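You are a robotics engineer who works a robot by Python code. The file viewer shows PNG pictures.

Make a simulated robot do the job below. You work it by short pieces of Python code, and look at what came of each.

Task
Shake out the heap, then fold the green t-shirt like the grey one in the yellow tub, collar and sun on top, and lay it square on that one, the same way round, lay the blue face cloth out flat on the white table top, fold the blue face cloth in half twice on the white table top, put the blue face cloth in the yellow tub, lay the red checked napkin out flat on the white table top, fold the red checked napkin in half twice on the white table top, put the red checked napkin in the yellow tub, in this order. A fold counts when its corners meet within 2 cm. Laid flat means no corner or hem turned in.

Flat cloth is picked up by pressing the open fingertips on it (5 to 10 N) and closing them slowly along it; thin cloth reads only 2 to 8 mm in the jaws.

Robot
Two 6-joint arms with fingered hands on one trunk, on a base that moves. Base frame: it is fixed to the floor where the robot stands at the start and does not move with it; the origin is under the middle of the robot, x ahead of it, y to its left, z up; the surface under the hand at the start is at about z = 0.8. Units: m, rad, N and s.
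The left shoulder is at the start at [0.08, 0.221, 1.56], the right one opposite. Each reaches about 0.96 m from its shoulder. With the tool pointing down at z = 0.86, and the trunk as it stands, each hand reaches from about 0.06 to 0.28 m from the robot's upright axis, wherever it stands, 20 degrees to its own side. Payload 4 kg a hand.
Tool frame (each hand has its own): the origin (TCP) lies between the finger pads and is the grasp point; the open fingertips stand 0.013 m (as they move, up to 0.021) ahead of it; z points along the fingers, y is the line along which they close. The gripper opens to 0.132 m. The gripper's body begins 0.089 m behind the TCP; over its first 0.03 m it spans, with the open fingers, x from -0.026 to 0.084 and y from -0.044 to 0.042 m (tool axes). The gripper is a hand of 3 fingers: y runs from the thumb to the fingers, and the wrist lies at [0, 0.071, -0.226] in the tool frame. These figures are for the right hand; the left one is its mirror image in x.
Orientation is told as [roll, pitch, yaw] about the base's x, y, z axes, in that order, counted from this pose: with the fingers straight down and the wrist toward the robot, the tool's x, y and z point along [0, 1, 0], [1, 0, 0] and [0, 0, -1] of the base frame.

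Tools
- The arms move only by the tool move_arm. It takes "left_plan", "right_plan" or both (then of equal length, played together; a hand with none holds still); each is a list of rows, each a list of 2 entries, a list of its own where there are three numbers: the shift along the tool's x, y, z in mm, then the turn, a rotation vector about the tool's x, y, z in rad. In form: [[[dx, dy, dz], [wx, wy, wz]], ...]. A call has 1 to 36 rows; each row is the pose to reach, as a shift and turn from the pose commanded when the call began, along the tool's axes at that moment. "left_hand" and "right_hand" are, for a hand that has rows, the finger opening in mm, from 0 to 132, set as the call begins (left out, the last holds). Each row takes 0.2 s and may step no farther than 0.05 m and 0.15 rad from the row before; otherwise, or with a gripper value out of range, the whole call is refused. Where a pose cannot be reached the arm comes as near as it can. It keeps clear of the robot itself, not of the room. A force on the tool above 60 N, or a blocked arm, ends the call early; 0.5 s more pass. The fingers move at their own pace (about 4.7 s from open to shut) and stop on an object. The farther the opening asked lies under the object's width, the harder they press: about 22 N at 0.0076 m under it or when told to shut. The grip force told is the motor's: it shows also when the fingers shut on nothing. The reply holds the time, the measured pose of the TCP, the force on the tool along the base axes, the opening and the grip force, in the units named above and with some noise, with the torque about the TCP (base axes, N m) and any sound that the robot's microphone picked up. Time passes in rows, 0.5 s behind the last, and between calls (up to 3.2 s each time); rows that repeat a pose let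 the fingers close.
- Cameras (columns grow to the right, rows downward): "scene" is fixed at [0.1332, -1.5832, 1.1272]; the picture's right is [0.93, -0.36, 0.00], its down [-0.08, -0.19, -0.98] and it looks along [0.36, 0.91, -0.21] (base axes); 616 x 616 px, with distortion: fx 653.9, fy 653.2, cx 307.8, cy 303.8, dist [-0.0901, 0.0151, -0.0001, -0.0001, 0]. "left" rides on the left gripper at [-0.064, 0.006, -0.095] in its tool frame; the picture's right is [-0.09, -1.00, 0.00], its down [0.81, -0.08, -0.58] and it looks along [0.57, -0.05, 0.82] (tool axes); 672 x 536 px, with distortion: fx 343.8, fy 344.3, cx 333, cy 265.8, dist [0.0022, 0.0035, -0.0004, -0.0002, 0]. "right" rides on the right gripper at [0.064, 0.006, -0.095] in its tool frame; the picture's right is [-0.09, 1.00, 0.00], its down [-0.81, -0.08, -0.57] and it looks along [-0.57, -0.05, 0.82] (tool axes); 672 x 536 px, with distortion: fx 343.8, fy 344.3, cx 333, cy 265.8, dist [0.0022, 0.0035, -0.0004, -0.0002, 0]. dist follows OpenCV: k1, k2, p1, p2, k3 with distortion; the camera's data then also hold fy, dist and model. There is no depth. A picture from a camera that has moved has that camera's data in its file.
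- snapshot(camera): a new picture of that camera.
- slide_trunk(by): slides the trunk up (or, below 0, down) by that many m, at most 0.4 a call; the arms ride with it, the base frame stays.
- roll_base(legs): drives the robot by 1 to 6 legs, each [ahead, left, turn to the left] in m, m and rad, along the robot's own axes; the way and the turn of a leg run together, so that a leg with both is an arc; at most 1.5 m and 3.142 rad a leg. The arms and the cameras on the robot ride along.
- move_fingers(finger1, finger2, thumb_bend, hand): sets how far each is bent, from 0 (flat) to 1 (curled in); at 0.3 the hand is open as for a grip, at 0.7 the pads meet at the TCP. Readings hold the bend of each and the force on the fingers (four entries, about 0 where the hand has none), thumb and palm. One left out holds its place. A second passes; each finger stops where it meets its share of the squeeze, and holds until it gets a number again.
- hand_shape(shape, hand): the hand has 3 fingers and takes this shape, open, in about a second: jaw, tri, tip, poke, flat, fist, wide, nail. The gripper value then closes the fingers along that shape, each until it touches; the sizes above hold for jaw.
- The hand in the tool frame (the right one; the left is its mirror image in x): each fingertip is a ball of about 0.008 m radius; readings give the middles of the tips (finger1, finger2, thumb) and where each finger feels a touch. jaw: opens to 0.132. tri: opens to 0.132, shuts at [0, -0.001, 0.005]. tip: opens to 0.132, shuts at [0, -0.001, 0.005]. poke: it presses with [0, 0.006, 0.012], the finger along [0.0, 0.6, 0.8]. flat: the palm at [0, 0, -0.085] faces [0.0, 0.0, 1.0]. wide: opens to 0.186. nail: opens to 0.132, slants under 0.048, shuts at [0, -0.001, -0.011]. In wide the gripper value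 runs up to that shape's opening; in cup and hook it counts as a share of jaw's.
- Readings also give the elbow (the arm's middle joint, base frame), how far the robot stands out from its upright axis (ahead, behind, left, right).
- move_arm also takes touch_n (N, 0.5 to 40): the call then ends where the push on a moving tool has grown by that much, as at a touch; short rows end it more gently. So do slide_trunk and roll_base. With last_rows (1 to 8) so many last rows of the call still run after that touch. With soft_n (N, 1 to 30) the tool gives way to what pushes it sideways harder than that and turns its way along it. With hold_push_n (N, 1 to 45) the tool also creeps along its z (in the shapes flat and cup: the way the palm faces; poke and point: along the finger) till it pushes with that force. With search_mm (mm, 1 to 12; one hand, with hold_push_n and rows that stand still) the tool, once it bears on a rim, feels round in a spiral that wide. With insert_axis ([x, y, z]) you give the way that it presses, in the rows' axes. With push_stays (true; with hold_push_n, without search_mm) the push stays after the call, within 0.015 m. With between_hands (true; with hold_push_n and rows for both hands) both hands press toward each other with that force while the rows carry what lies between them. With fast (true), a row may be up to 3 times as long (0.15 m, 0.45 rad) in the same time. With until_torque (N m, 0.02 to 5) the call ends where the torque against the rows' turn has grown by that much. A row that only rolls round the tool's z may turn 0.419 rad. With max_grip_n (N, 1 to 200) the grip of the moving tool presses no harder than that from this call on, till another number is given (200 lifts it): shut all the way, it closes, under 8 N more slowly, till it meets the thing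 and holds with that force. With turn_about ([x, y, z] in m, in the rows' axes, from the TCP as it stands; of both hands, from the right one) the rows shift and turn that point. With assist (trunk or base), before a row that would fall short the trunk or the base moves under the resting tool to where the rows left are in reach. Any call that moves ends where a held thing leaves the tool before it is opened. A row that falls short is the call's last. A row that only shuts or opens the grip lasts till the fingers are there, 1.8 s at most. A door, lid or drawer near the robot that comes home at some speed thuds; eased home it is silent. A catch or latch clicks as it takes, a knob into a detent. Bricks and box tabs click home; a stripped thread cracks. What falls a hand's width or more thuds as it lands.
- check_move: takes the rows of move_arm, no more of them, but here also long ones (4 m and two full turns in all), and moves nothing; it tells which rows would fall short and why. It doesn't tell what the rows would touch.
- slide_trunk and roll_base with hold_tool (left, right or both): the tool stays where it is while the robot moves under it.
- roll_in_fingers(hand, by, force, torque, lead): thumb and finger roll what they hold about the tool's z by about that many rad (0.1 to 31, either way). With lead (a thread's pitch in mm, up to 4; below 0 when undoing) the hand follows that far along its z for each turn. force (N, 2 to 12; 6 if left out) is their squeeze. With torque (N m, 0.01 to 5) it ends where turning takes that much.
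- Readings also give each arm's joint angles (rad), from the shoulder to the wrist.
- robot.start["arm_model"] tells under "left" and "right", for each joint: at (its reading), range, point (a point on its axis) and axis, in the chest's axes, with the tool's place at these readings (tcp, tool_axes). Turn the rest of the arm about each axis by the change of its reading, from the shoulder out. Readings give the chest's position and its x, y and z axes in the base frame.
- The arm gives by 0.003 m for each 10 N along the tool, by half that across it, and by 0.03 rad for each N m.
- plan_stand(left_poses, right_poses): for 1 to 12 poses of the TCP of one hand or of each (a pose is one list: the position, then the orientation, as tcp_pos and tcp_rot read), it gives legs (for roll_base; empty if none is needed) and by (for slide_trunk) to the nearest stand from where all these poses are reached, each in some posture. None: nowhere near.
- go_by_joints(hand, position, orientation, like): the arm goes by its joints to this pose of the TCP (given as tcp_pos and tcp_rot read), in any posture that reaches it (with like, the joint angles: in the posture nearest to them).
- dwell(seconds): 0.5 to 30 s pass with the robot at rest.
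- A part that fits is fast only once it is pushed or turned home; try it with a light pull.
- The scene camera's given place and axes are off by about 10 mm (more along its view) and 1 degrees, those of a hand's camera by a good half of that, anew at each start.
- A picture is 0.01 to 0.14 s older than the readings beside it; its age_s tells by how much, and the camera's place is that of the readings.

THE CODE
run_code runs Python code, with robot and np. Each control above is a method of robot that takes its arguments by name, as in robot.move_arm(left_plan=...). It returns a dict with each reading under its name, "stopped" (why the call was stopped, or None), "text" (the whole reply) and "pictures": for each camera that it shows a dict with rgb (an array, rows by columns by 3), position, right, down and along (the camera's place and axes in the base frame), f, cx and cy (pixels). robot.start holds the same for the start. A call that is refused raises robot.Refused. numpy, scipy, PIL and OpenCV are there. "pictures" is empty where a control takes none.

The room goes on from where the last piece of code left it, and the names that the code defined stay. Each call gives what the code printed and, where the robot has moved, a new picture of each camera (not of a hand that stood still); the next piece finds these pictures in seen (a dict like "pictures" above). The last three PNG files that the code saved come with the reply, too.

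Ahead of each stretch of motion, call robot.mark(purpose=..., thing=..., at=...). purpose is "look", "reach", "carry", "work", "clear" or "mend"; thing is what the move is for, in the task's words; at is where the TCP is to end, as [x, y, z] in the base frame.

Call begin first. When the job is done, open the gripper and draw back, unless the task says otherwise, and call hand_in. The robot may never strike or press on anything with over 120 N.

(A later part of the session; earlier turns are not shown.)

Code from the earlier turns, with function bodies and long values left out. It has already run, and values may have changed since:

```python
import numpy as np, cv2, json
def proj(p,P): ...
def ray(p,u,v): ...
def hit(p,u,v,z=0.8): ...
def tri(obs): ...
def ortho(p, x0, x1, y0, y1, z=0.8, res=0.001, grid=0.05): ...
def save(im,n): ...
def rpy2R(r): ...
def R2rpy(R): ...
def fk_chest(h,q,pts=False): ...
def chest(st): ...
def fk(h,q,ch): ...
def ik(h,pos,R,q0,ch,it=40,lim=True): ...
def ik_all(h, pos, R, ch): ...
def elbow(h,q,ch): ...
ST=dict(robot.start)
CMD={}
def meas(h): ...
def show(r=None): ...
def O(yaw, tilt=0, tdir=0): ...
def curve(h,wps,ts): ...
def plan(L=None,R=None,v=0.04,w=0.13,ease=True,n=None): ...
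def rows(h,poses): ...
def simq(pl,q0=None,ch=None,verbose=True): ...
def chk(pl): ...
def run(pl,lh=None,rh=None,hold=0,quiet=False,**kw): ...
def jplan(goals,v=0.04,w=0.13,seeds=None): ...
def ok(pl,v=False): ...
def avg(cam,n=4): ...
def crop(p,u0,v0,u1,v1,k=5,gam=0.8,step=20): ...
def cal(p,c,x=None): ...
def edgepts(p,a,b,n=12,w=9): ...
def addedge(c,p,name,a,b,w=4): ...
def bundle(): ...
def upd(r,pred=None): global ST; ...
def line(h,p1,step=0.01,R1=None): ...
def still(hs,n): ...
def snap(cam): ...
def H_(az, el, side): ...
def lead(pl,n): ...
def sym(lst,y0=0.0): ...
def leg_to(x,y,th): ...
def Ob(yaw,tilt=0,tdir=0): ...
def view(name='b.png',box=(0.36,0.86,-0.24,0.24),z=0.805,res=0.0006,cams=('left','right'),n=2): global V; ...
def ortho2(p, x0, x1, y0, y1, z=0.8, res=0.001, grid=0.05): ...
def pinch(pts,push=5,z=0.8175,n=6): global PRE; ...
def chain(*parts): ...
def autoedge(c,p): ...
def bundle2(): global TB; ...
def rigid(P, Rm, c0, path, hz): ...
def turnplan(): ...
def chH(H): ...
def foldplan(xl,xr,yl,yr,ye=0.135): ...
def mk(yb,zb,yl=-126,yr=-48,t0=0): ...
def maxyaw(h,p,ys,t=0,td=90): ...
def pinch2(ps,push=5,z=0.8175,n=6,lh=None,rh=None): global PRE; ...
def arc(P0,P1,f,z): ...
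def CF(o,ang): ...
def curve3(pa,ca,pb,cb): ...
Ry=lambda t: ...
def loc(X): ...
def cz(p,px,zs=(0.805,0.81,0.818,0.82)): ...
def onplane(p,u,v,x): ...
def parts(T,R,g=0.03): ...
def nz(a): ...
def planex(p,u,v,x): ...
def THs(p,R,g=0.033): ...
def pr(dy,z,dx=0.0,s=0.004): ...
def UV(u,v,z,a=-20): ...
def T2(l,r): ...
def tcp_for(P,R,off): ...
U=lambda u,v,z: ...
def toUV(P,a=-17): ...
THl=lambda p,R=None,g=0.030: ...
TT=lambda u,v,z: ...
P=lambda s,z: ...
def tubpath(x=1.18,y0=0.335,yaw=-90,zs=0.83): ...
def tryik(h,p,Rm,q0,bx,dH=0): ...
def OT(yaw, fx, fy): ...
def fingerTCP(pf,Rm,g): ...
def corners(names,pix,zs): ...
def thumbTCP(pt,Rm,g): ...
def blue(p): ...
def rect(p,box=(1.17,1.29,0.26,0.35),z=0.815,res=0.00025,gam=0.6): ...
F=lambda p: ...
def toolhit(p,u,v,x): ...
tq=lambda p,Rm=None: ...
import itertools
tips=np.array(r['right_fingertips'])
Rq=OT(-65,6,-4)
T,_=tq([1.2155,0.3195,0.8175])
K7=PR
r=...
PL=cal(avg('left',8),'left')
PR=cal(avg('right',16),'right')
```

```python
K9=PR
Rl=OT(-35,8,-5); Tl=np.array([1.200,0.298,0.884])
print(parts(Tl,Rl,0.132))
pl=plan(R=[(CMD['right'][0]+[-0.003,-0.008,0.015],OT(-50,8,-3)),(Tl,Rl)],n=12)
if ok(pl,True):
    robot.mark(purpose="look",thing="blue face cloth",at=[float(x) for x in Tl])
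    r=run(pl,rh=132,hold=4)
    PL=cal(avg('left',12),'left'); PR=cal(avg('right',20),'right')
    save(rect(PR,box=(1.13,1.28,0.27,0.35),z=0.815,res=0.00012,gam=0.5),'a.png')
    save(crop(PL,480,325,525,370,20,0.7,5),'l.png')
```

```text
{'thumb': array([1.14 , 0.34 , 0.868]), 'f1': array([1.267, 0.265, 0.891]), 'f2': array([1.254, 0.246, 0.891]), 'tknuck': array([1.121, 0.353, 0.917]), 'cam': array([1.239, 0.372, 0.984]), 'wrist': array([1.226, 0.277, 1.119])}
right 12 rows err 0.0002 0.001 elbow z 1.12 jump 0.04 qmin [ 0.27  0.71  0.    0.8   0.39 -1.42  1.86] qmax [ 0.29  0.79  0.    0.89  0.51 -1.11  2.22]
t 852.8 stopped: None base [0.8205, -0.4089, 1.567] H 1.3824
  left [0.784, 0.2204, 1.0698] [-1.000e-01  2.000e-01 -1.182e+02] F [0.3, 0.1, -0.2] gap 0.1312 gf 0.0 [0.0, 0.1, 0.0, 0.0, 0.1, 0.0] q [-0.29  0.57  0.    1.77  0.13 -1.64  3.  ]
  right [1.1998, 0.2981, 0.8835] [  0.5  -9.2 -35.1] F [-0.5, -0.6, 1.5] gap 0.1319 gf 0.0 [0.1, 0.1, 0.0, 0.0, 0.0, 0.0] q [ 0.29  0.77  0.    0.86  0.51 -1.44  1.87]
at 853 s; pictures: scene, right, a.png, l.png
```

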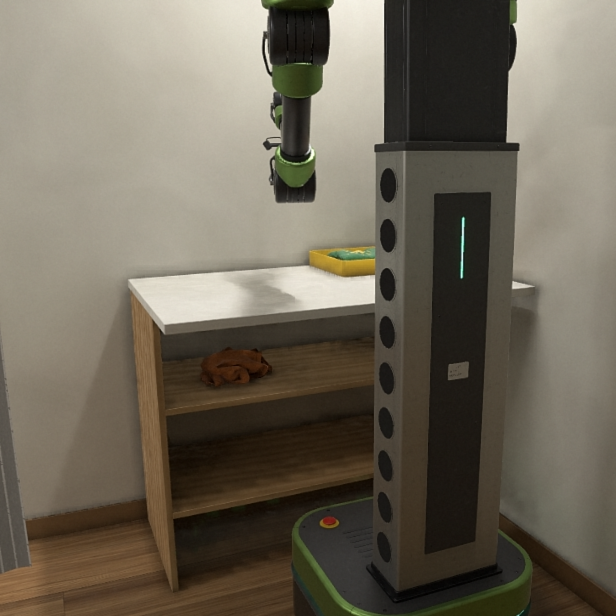

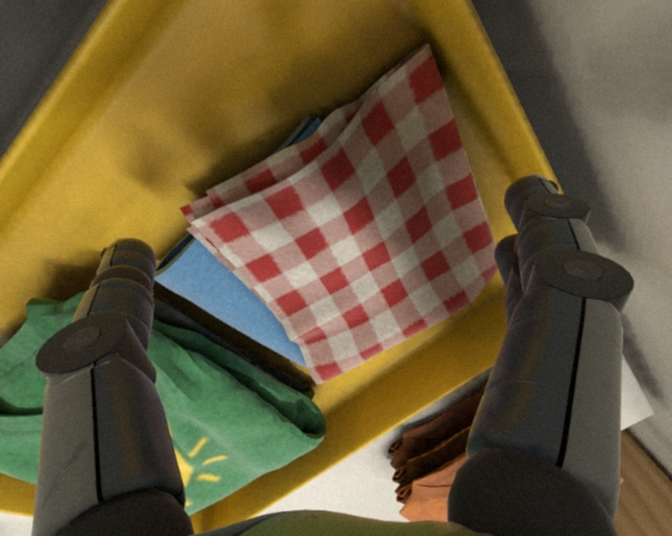

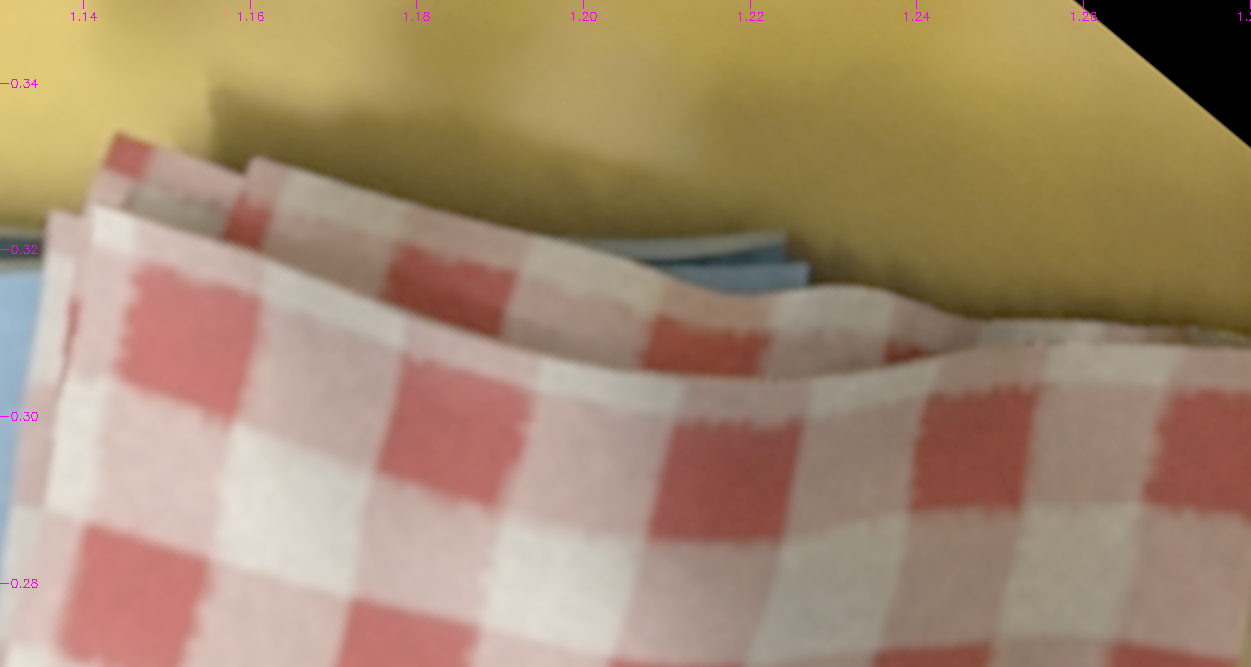

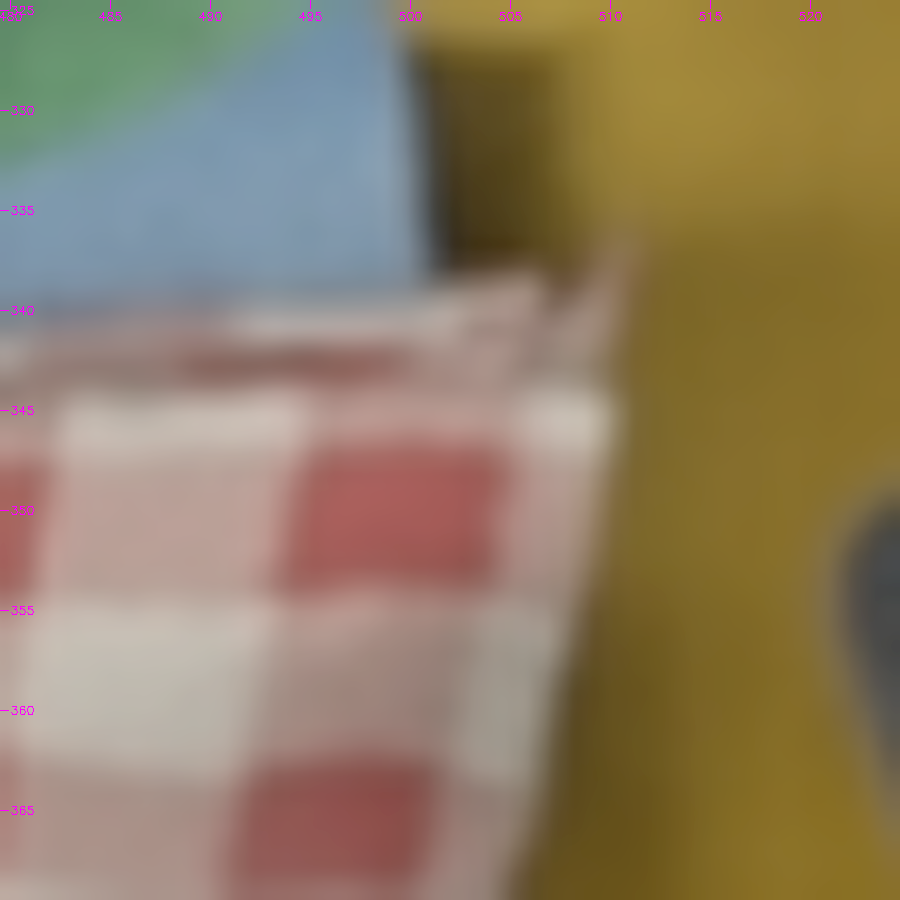

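```python
save(crop(PR,170,175,250,250,12,0.6,10),'a.png')
save(crop(PR,280,85,380,160,10,0.5,10),'b.png')
```

```text
at 853 s; pictures: a.png, b.png
```

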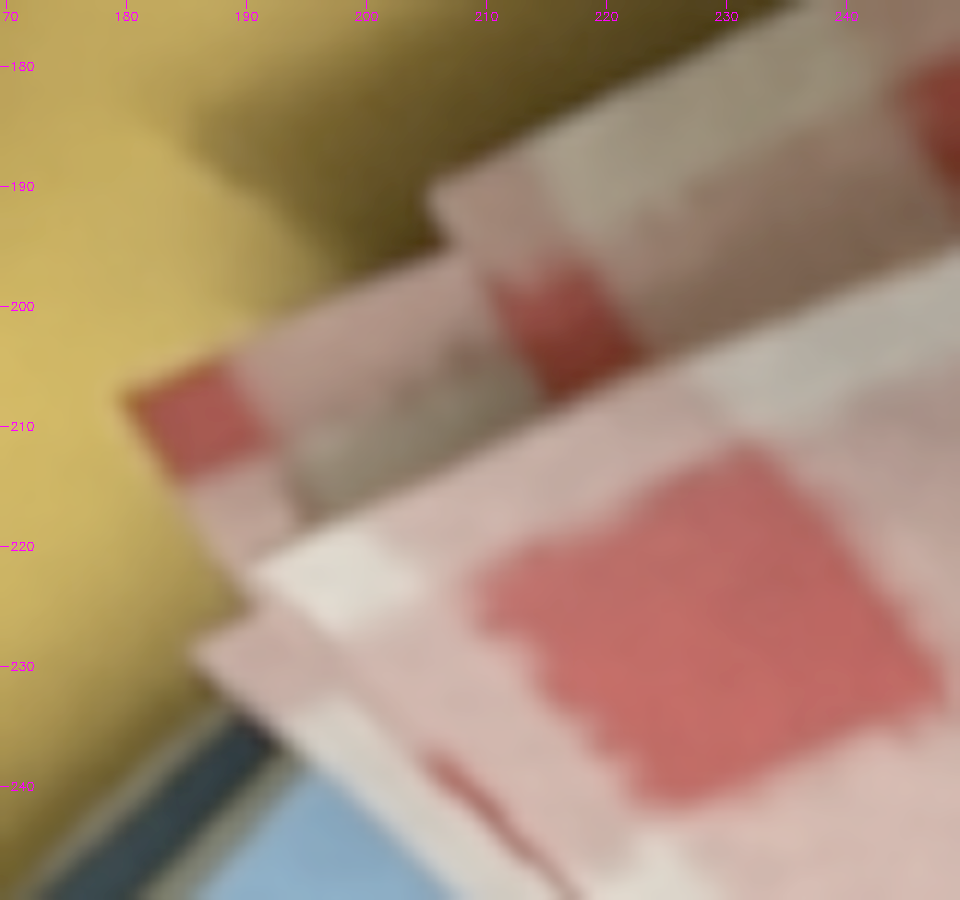

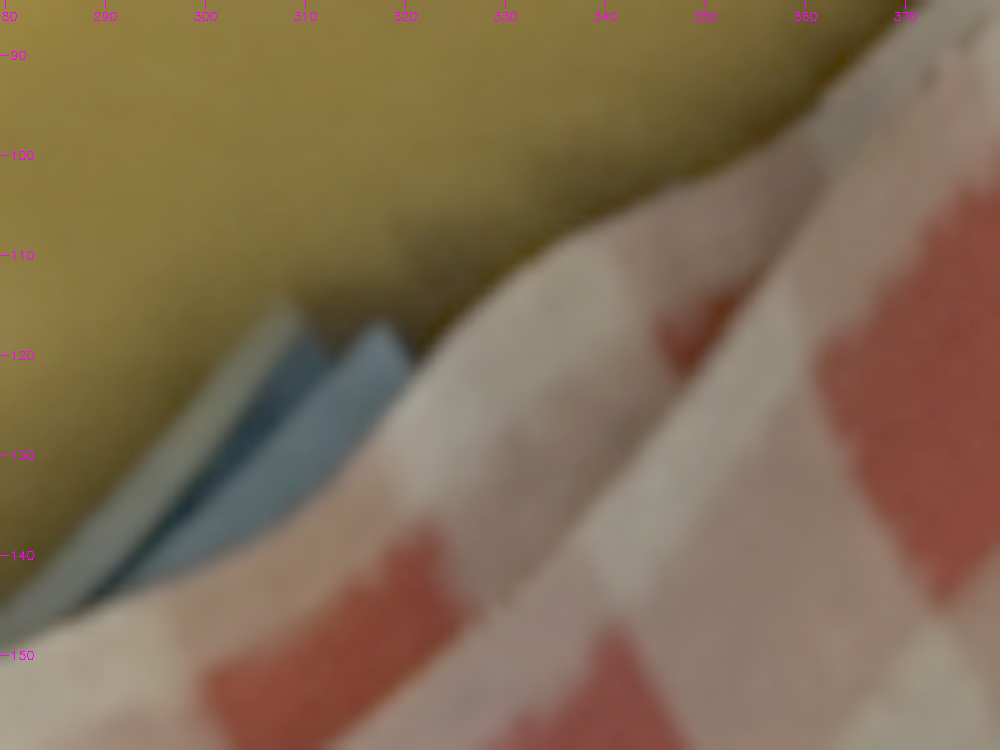

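```python
res=dict(L1=T2((506.8,338),(185,229)),L2=T2((511.5,336.3),(179,207.5)),L4=T2((510.3,344),(190.5,222)));print(res)
P4={k:v[0] for k,v in res.items()}
for z in (0.826,0.83,0.834): X=hit(PR,204.5,190.3,z);print(X.round(4),proj(PL,X).round(1))
P4['L3']=hit(PR,204.5,190.3,0.83)
for a,b in itertools.combinations(P4,2):
    d=P4[a]-P4[b];print(a,b,round(1e3*np.linalg.norm(d[:2]),1),round(1e3*np.linalg.norm(d),1))
print('B',hit(PR,308,114.5,0.8094).round(4),'C',hit(PR,317.5,116.3,0.822).round(4))
save(rect(PR,box=(1.08,1.30,0.14,0.36),z=0.828,res=0.00022,gam=0.7),'a.png')
```

```text
{'L1': (array([1.1435, 0.3274, 0.8292]), np.float64(0.2)), 'L2': (array([1.1485, 0.3353, 0.8242]), np.float64(0.3)), 'L4': (array([1.151 , 0.329 , 0.8343]), np.float64(0.7))}
[1.1648 0.3329 0.826 ] [511.5 345.2]
[1.1664 0.3335 0.83  ] [513.2 348. ]
[1.1681 0.334  0.834 ] [515.  350.8]
L1 L2 9.3 10.6
L1 L4 7.7 9.2
L1 L3 23.7 23.7
L2 L4 6.8 12.2
L2 L3 18.0 18.9
L4 L3 16.1 16.6
B [1.2239 0.3211 0.8094] C [1.2271 0.32   0.822 ]
at 853 s; pictures: a.png
```

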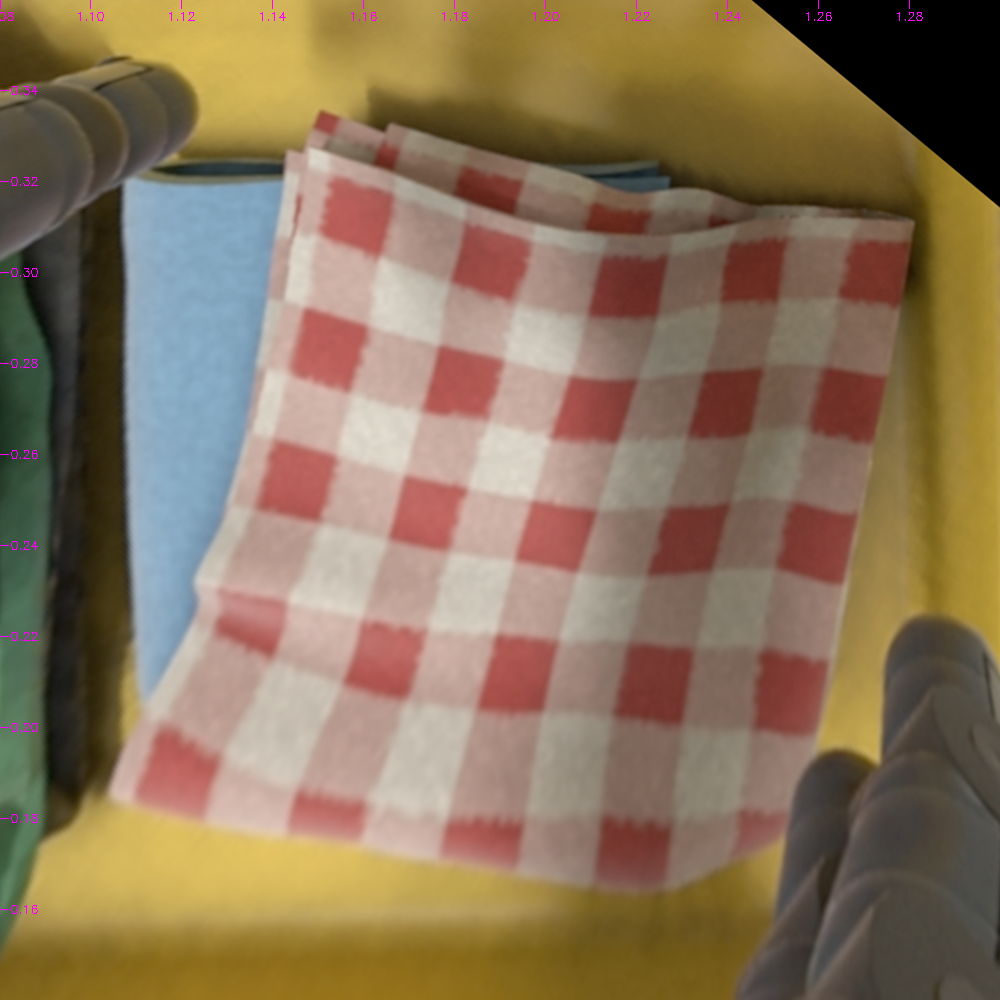

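```python
M0=PR
Rq=OT(-72,17,-4); TH=np.array([0.0,-0.0125,0.004])
T,_=tq([1.224,0.334,0.8235])
print({n:(T+Rq@np.array(v)).round(3).tolist() for n,v in [('knuck',[0,-0.04,-0.046]),('body2',[0.028,-0.046,-0.138]),('cam',[0.084,0.006,-0.10]),('f1',[0.011,0.102,-0.012]),('f2',[-0.012,0.102,-0.012])]})
robot.mark(purpose="mend",thing="blue face cloth",at=[float(x) for x in tq([1.224,0.304,0.845])[0]])
r=run(plan(R=[(np.array([1.212,0.300,0.886]),OT(-58,13,-4))],v=0.02,w=0.12),quiet=True)
r=robot.move_fingers(finger1=0.0,finger2=0.0,thumb_bend=0.68,hand='right'); upd(r)
r=run(plan(R=[tq([1.220,0.332,0.866]),tq([1.224,0.335,0.840]),tq([1.224,0.334,0.8235])],v=0.014))
print(r['right_fingertips']); TH=np.array(r['right_fingertips'][2])
M1=cal(avg('right',12),'right')
r=run(plan(R=[tq([1.224,0.328,0.8235]),tq([1.224,0.322,0.826]),tq([1.224,0.316,0.8305]),tq([1.224,0.309,0.838])],v=0.006))
PL=cal(avg('left',6),'left'); PR=cal(avg('right',14),'right')
save(np.vstack([rect(p,box=(1.17,1.27,0.28,0.34),z=0.815,res=0.0001,gam=0.5)[:600,:1000] for p in (M1,PR)]),'a.png')
```

```text
{'knuck': [1.202, 0.363, 0.867], 'body2': [1.199, 0.384, 0.961], 'cam': [1.276, 0.35, 0.947], 'f1': [1.262, 0.23, 0.859], 'f2': [1.241, 0.223, 0.854]}
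t 857.8 stopped: None base [0.8205, -0.4089, 1.567] H 1.3824
  left [0.7839, 0.2202, 1.0698] [-1.000e-01  2.000e-01 -1.182e+02] F [0.4, 0.0, -0.2] gap 0.1312 gf 0.0 [0.0, 0.0, 0.0, 0.0, 0.0, 0.0] q [-0.29  0.57  0.    1.77  0.13 -1.64  3.  ]
  right [1.2265, 0.3224, 0.8293] [ 14.7  -8.8 -73. ] F [-0.3, -1.3, 1.2] gap 0.1024 gf 0.1 [0.0, 0.0, 0.1, 0.1, 0.0, 0.0] q [ 0.22  0.73  0.    0.75  0.12 -0.89  2.47]
[[0.0121, 0.1029, -0.0126], [-0.0113, 0.1035, -0.0138], [-0.0002, -0.0129, 0.0037]]
t 859.5 stopped: None base [0.8205, -0.4089, 1.567] H 1.3824
  left [0.7839, 0.2203, 1.0698] [-1.000e-01  2.000e-01 -1.182e+02] F [0.3, 0.2, -0.2] gap 0.1312 gf 0.1 [0.0, 0.0, 0.0, 0.0, 0.1, 0.1] q [-0.29  0.57  0.    1.77  0.13 -1.64  3.  ]
  right [1.2264, 0.2971, 0.8441] [ 15.4  -8.8 -73.1] F [-0.6, -1.2, 1.0] gap 0.1028 gf 0.2 [0.0, 0.0, 0.1, 0.1, 0.0, 0.0] q [ 0.23  0.61  0.    1.    0.1  -1.02  2.48]
at 860 s; pictures: scene, right, a.png
```

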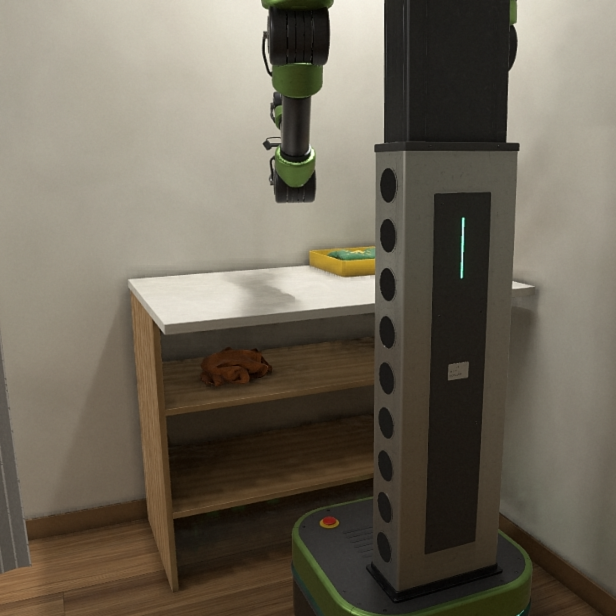

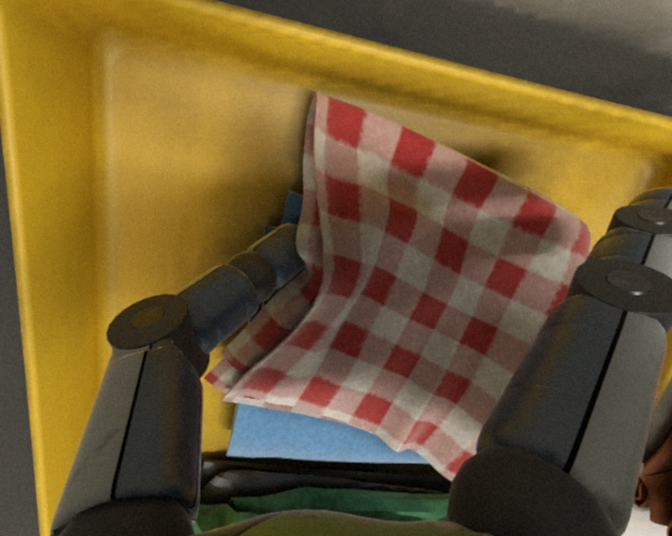

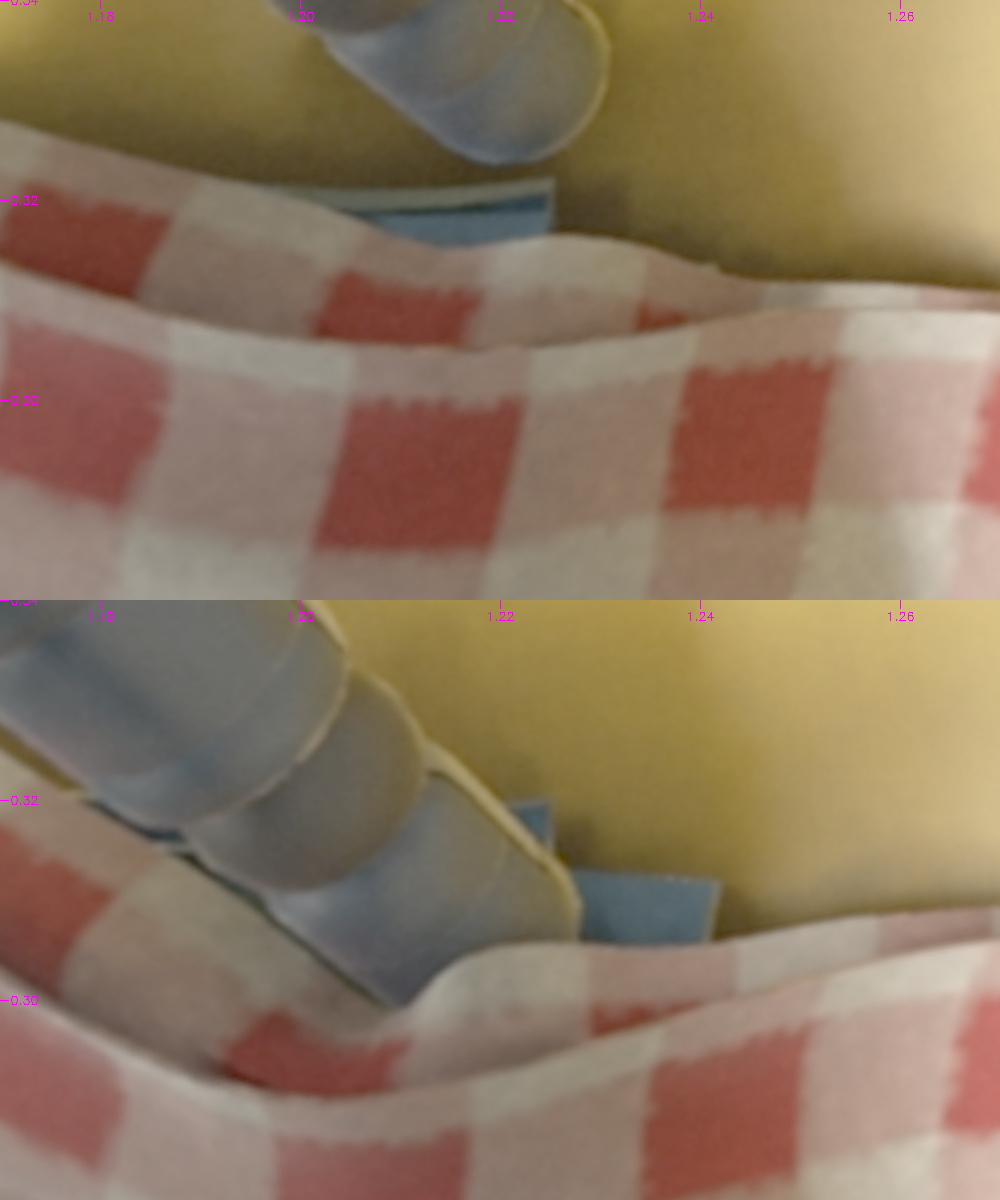

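```python
M2=PR
r=run(plan(R=[tq([1.208,0.309,0.839])],v=0.004))
PL=cal(avg('left',6),'left'); PR=cal(avg('right',14),'right')
save(np.vstack([rect(p,box=(1.17,1.27,0.28,0.34),z=0.815,res=0.0001,gam=0.5)[:600,:1000] for p in (M2,PR)]),'a.png')
save(np.hstack([rect(p,box=(1.08,1.30,0.14,0.36),z=0.825,res=0.00035,gam=0.7) for p in (M2,PR)]),'b.png')
```

```text
t 861.1 stopped: None base [0.8205, -0.4089, 1.567] H 1.3824
  left [0.7839, 0.2203, 1.0698] [-1.000e-01  2.000e-01 -1.182e+02] F [0.3, 0.2, -0.2] gap 0.1312 gf 0.0 [0.0, 0.1, 0.1, 0.0, 0.0, 0.0] q [-0.29  0.57  0.    1.77  0.13 -1.64  3.  ]
  right [1.2107, 0.2972, 0.8447] [ 15.   -9.2 -73.1] F [-0.3, -0.2, 0.8] gap 0.103 gf 0.0 [0.0, 0.0, 0.1, 0.1, 0.0, 0.1] q [ 0.2   0.61  0.    1.01  0.09 -1.03  2.51]
at 861 s; pictures: scene, right, a.png, b.png
```

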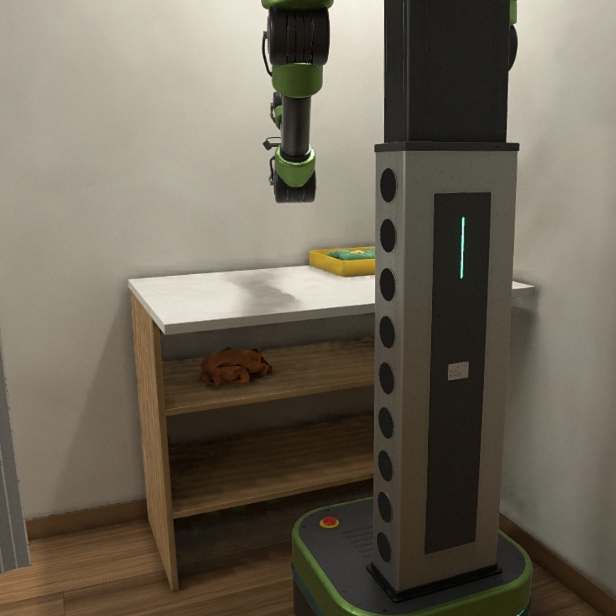

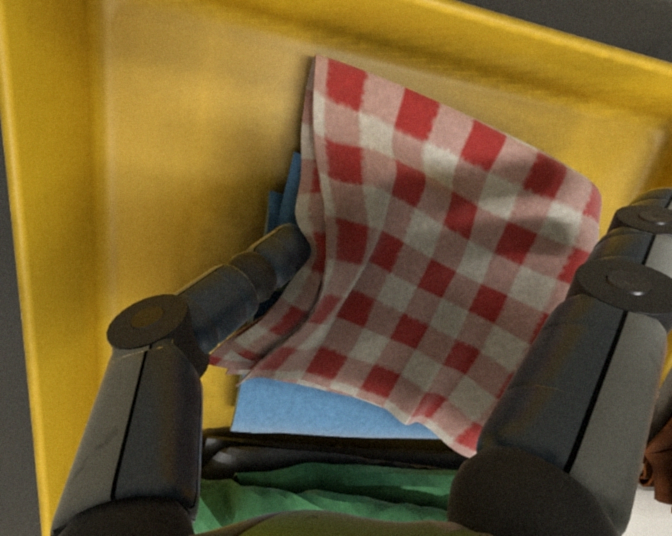

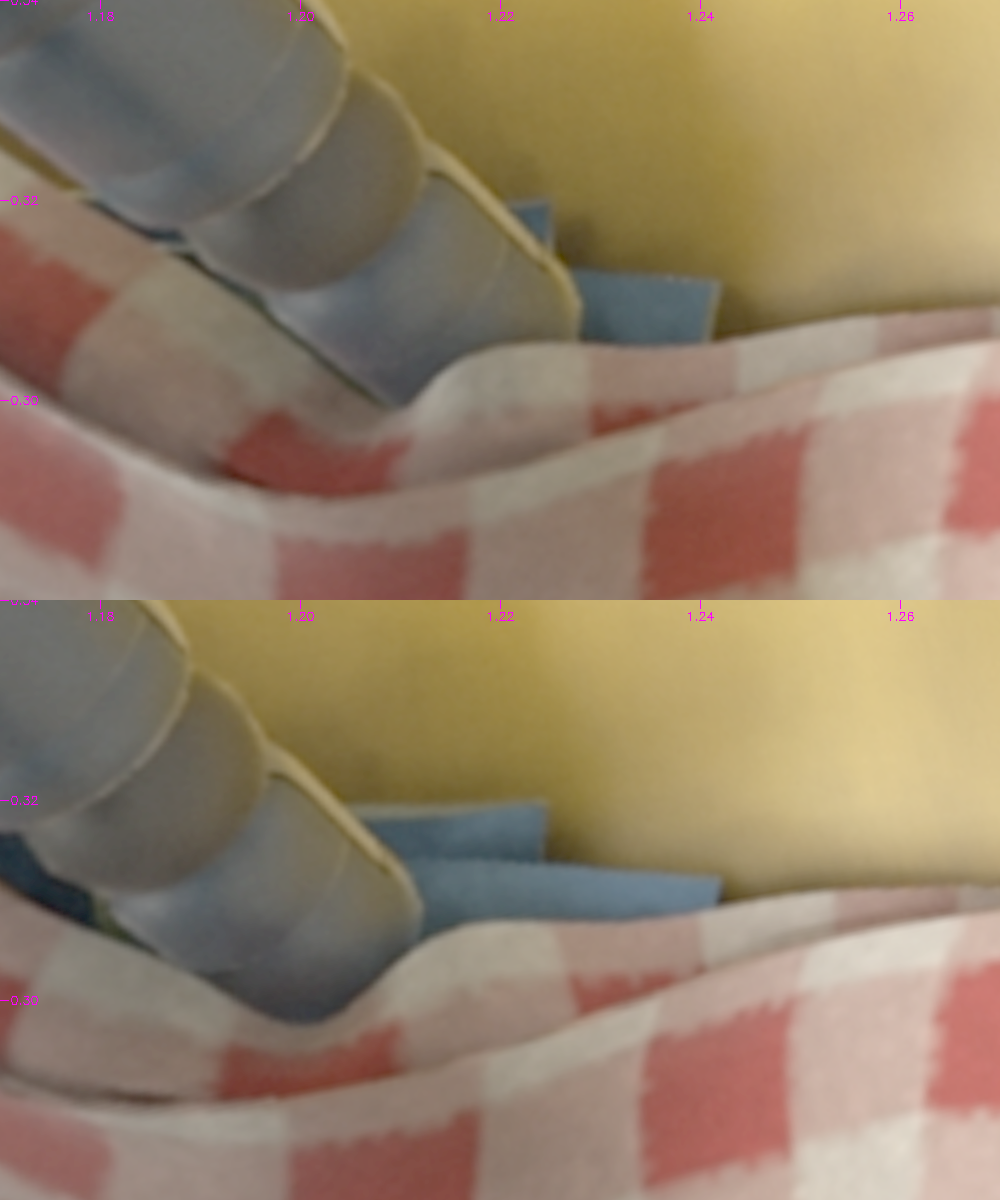

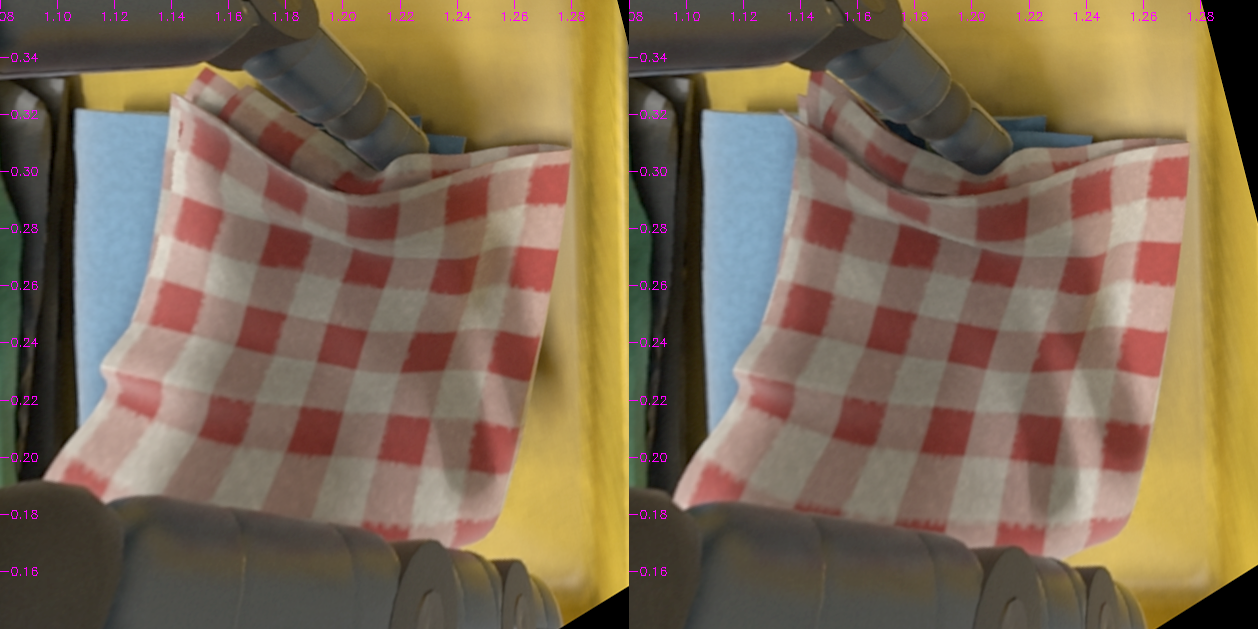

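```python
M3=PR
Rq0=Rq; Rq=OT(-80,12,-7)
robot.mark(purpose="mend",thing="blue face cloth",at=[float(x) for x in tq([1.215,0.3205,0.816])[0]])
r=run(plan(R=[tq([1.208,0.309,0.852],Rq0),tq([1.211,0.319,0.857],OT(-76,15,-5)),tq([1.215,0.3215,0.862])],v=0.007,w=0.05))
r=robot.move_fingers(finger1=0.58,hand='right'); upd(r)
print(r['right_fingertips'],r['right_bend'])
PL=cal(avg('left',6),'left'); PR=cal(avg('right',14),'right')
save(rect(PR,box=(1.13,1.28,0.25,0.35),z=0.815,res=0.00013,gam=0.5),'a.png')
save(crop(PL,440,310,560,420,8,0.7),'l.png')
```

```text
t 862.8 stopped: None base [0.8205, -0.4089, 1.567] H 1.3824
  left [0.7839, 0.2204, 1.0698] [-1.000e-01  2.000e-01 -1.182e+02] F [0.5, 0.4, -0.3] gap 0.1312 gf 0.0 [0.1, 0.0, 0.1, 0.1, 0.0, 0.0] q [-0.29  0.57  0.    1.77  0.13 -1.64  3.  ]
  right [1.2167, 0.3101, 0.8673] [ 10.6  -8.8 -80.9] F [-1.2, -0.6, 0.7] gap 0.103 gf 0.1 [0.0, 0.1, 0.0, 0.0, 0.0, 0.1] q [ 0.22  0.69  0.    0.94  0.07 -1.06  2.66]
[[0.0122, 0.0627, 0.0099], [-0.0113, 0.1035, -0.0138], [-0.0002, -0.0129, 0.0037]] [0.36, 0.0, 0.68]
at 864 s; pictures: scene, right, a.png, l.png
```

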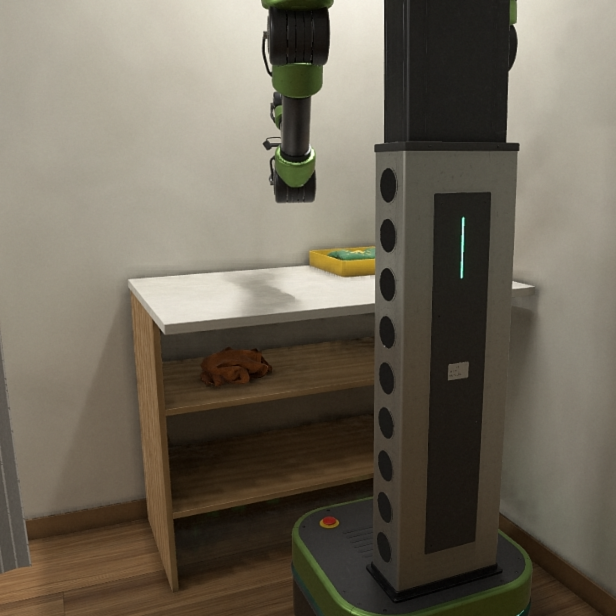

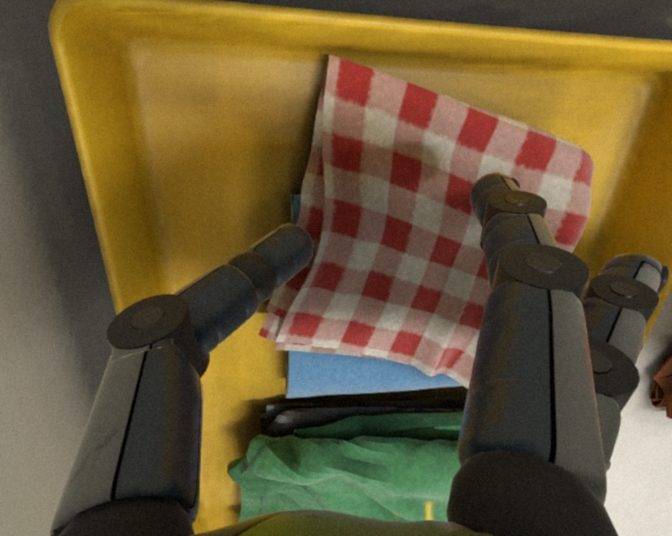

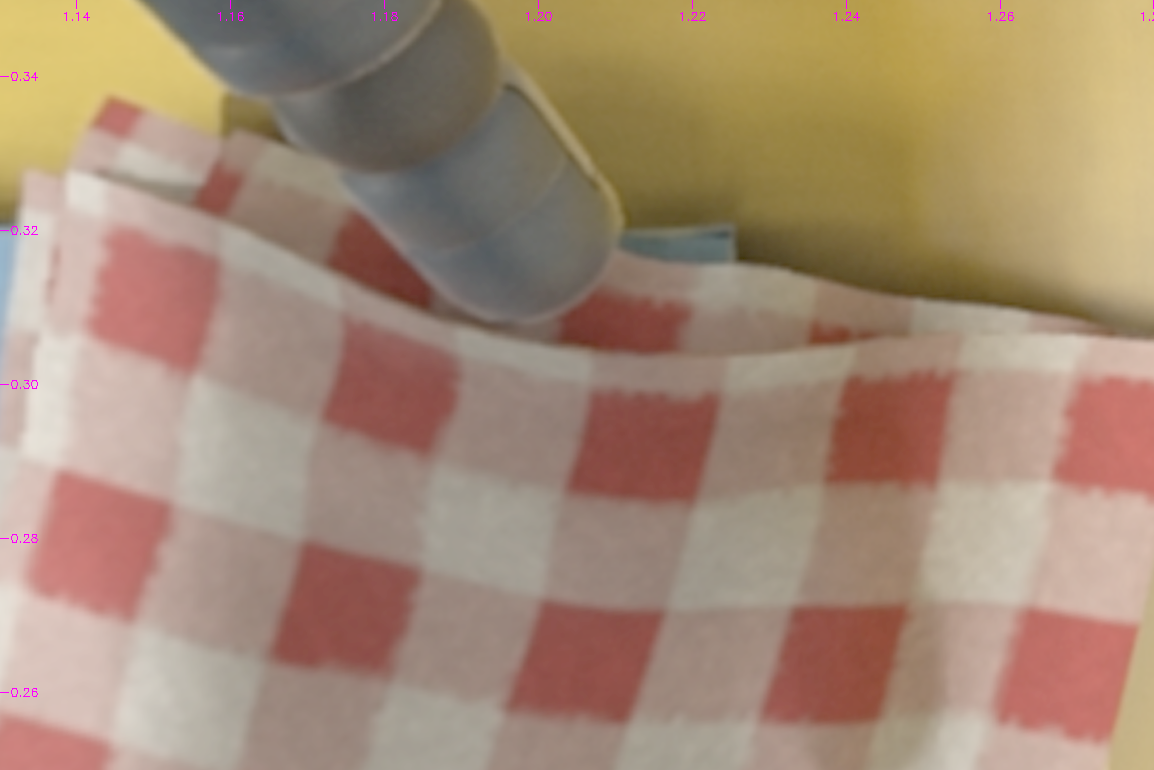

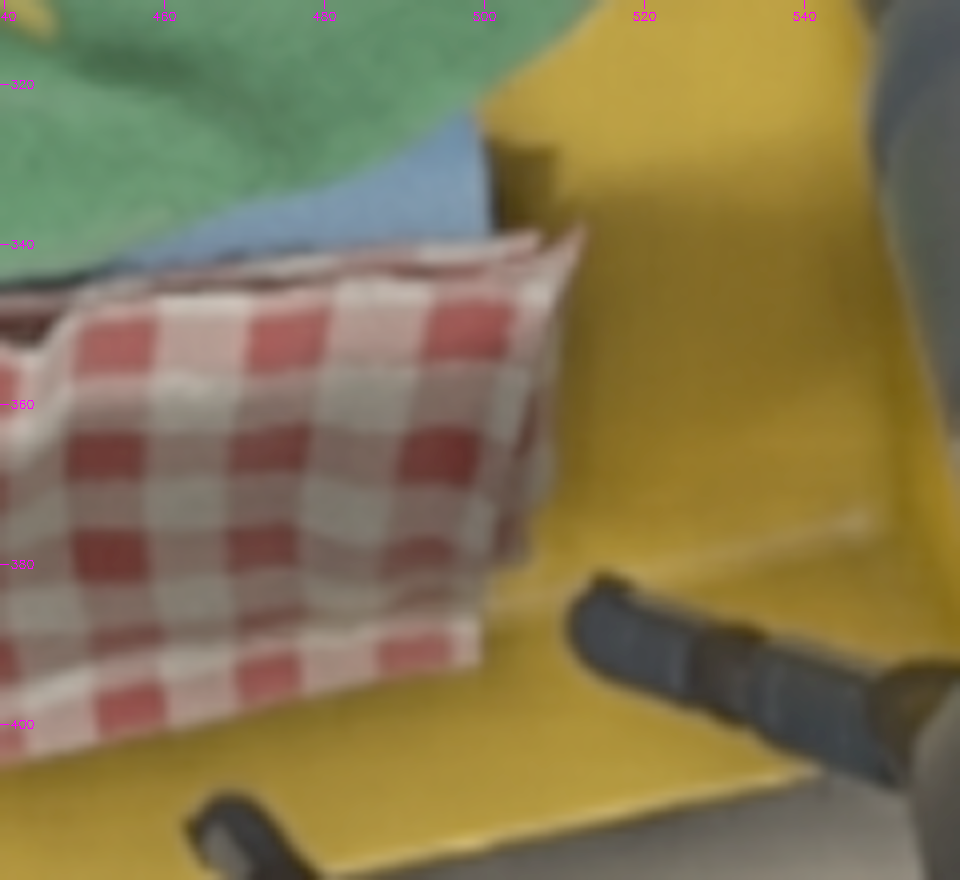

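```python
M4=PR
r=run(plan(R=[tq([1.215,0.3212,0.852]),tq([1.215,0.3208,0.832]),tq([1.215,0.3205,0.8168])],n=12),hold=1)
tips=np.array(r['right_fingertips']);print(tips,r['right_bend'],r['right_torque'])
print([(CMD['right'][0]+Rq@t).round(4) for t in tips])
M5=cal(avg('right',12),'right')
save(rect(M5,box=(1.13,1.28,0.25,0.35),z=0.815,res=0.00013,gam=0.5),'a.png')
```

```text
t 867.1 stopped: None base [0.8205, -0.4089, 1.567] H 1.3825
  left [0.7836, 0.22, 1.0698] [-1.000e-01  3.000e-01 -1.182e+02] F [0.2, 0.0, 0.0] gap 0.1312 gf 0.0 [0.0, 0.0, 0.0, 0.1, 0.0, 0.0] q [-0.29  0.57  0.    1.77  0.13 -1.64  3.  ]
  right [1.2167, 0.3083, 0.825] [ 10.6  -8.7 -80.9] F [-0.5, 0.1, 5.4] gap 0.0284 gf 0.3 [0.0, 0.1, 0.0, 0.0, 0.0, 0.0] q [ 0.22  0.71  0.    0.78  0.08 -0.92  2.65]
[[ 1.240e-02  3.030e-02  5.700e-03]
 [-1.130e-02  1.035e-01 -1.380e-02]
 [ 1.000e-04 -1.230e-02  3.700e-03]] [0.57, 0.0, 0.68] [0.06, -0.07, 0.0]
[array([1.2346, 0.2804, 0.8264]), array([1.2192, 0.2069, 0.8524]), array([1.2156, 0.3199, 0.8195])]
at 867 s; pictures: scene, right, a.png
```

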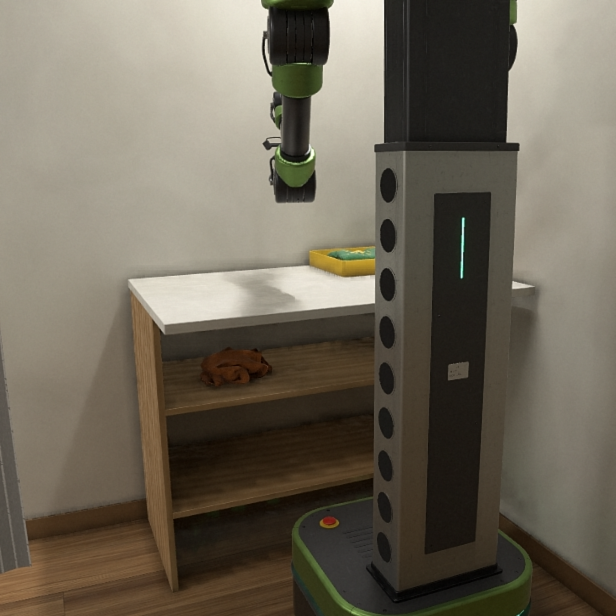

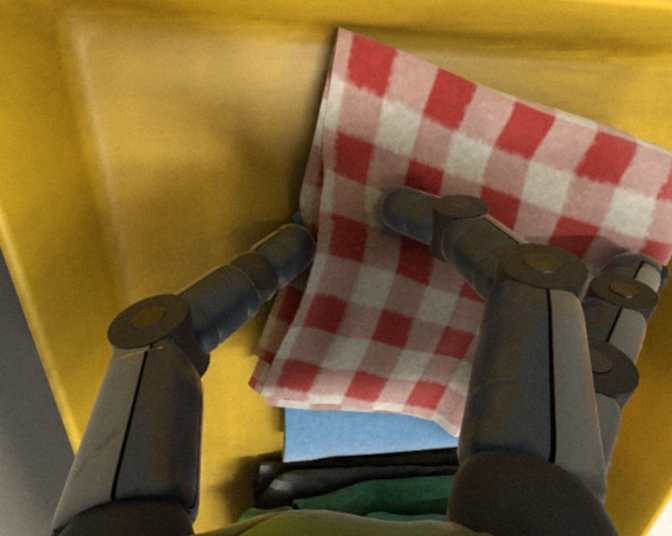

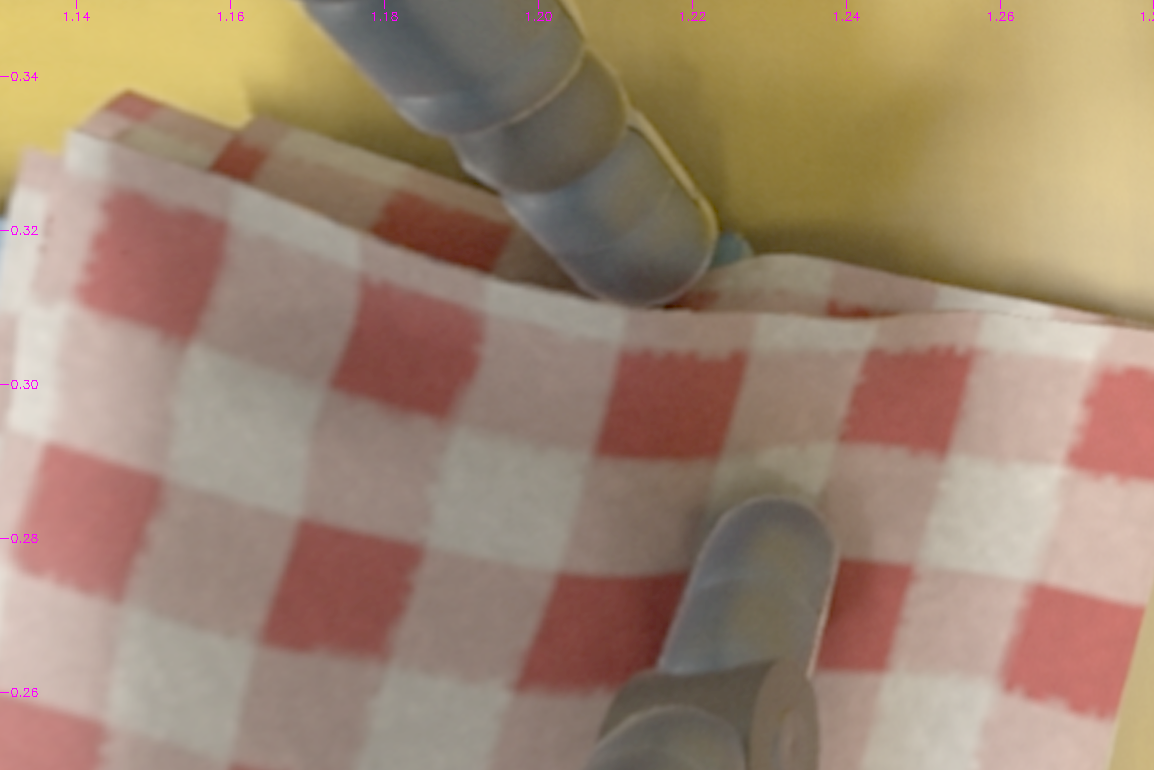

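```python
Rq=OT(-80,5.5,-5.5)
T,_=tq([1.215,0.3205,0.8168]);print((T+Rq@np.array([0.084,0.006,-0.10])).round(3))
r=run(plan(R=[tq([1.215,0.3205,0.8168])],n=4),hold=1)
tips=np.array(r['right_fingertips']);print(r['right_torque'],[(np.array(r['right_tcp_pos'])+Rq@t).round(4) for t in tips])
r=robot.move_fingers(finger1=0.68,hand='right'); upd(r); show()
tips=np.array(r['right_fingertips']);print(r['right_bend'],r['right_torque'],[(np.array(r['right_tcp_pos'])+Rq@t).round(4) for t in tips])
M6=cal(avg('right',12),'right')
save(np.hstack([rect(p,box=(1.08,1.30,0.14,0.36),z=0.825,res=0.00033,gam=0.7) for p in (M5,M6)]),'b.png')
```

```text
[1.291 0.327 0.928]
t 868.4 stopped: None base [0.8205, -0.4089, 1.567] H 1.3824
  left [0.7837, 0.22, 1.0699] [-1.000e-01  3.000e-01 -1.182e+02] F [0.6, 0.3, -0.3] gap 0.1312 gf 0.0 [0.1, 0.0, 0.0, 0.1, 0.0, 0.0] q [-0.29  0.57  0.    1.77  0.13 -1.64  3.  ]
  right [1.2176, 0.3094, 0.8232] [  5.   -6.5 -80.1] F [0.2, -0.4, 7.2] gap 0.0286 gf 0.0 [0.1, 0.0, 0.1, 0.1, 0.1, 0.1] q [ 0.26  0.72  0.    0.76  0.22 -0.92  2.58]
[0.04, -0.18, 0.01] [array([1.2354, 0.2814, 0.8219]), array([1.2226, 0.2073, 0.8475]), array([1.2165, 0.32  , 0.8177])]
t 869.5 stopped: None base [0.8205, -0.4089, 1.567] H 1.3824
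  left [0.7837, 0.2199, 1.07] [-1.000e-01  3.000e-01 -1.182e+02] F [0.4, 0.2, -0.1] gap 0.1312 gf 0.1 [0.1, 0.0, 0.0, 0.1, 0.1, 0.1] q [-0.29  0.57  0.    1.77  0.13 -1.64  3.  ]
  right [1.2175, 0.3089, 0.8233] [  5.   -6.4 -80.1] F [0.0, -1.5, 7.2] gap 0.0149 gf 0.1 [0.0, 0.0, 0.0, 0.1, 0.0, 0.1] q [ 0.26  0.72  0.    0.76  0.22 -0.92  2.58]
[0.65, 0.0, 0.68] [0.11, -0.15, -0.01] [array([1.2327, 0.2947, 0.8193]), array([1.2225, 0.2068, 0.8476]), array([1.2161, 0.3198, 0.8176])]
at 870 s; pictures: scene, right, b.png
```

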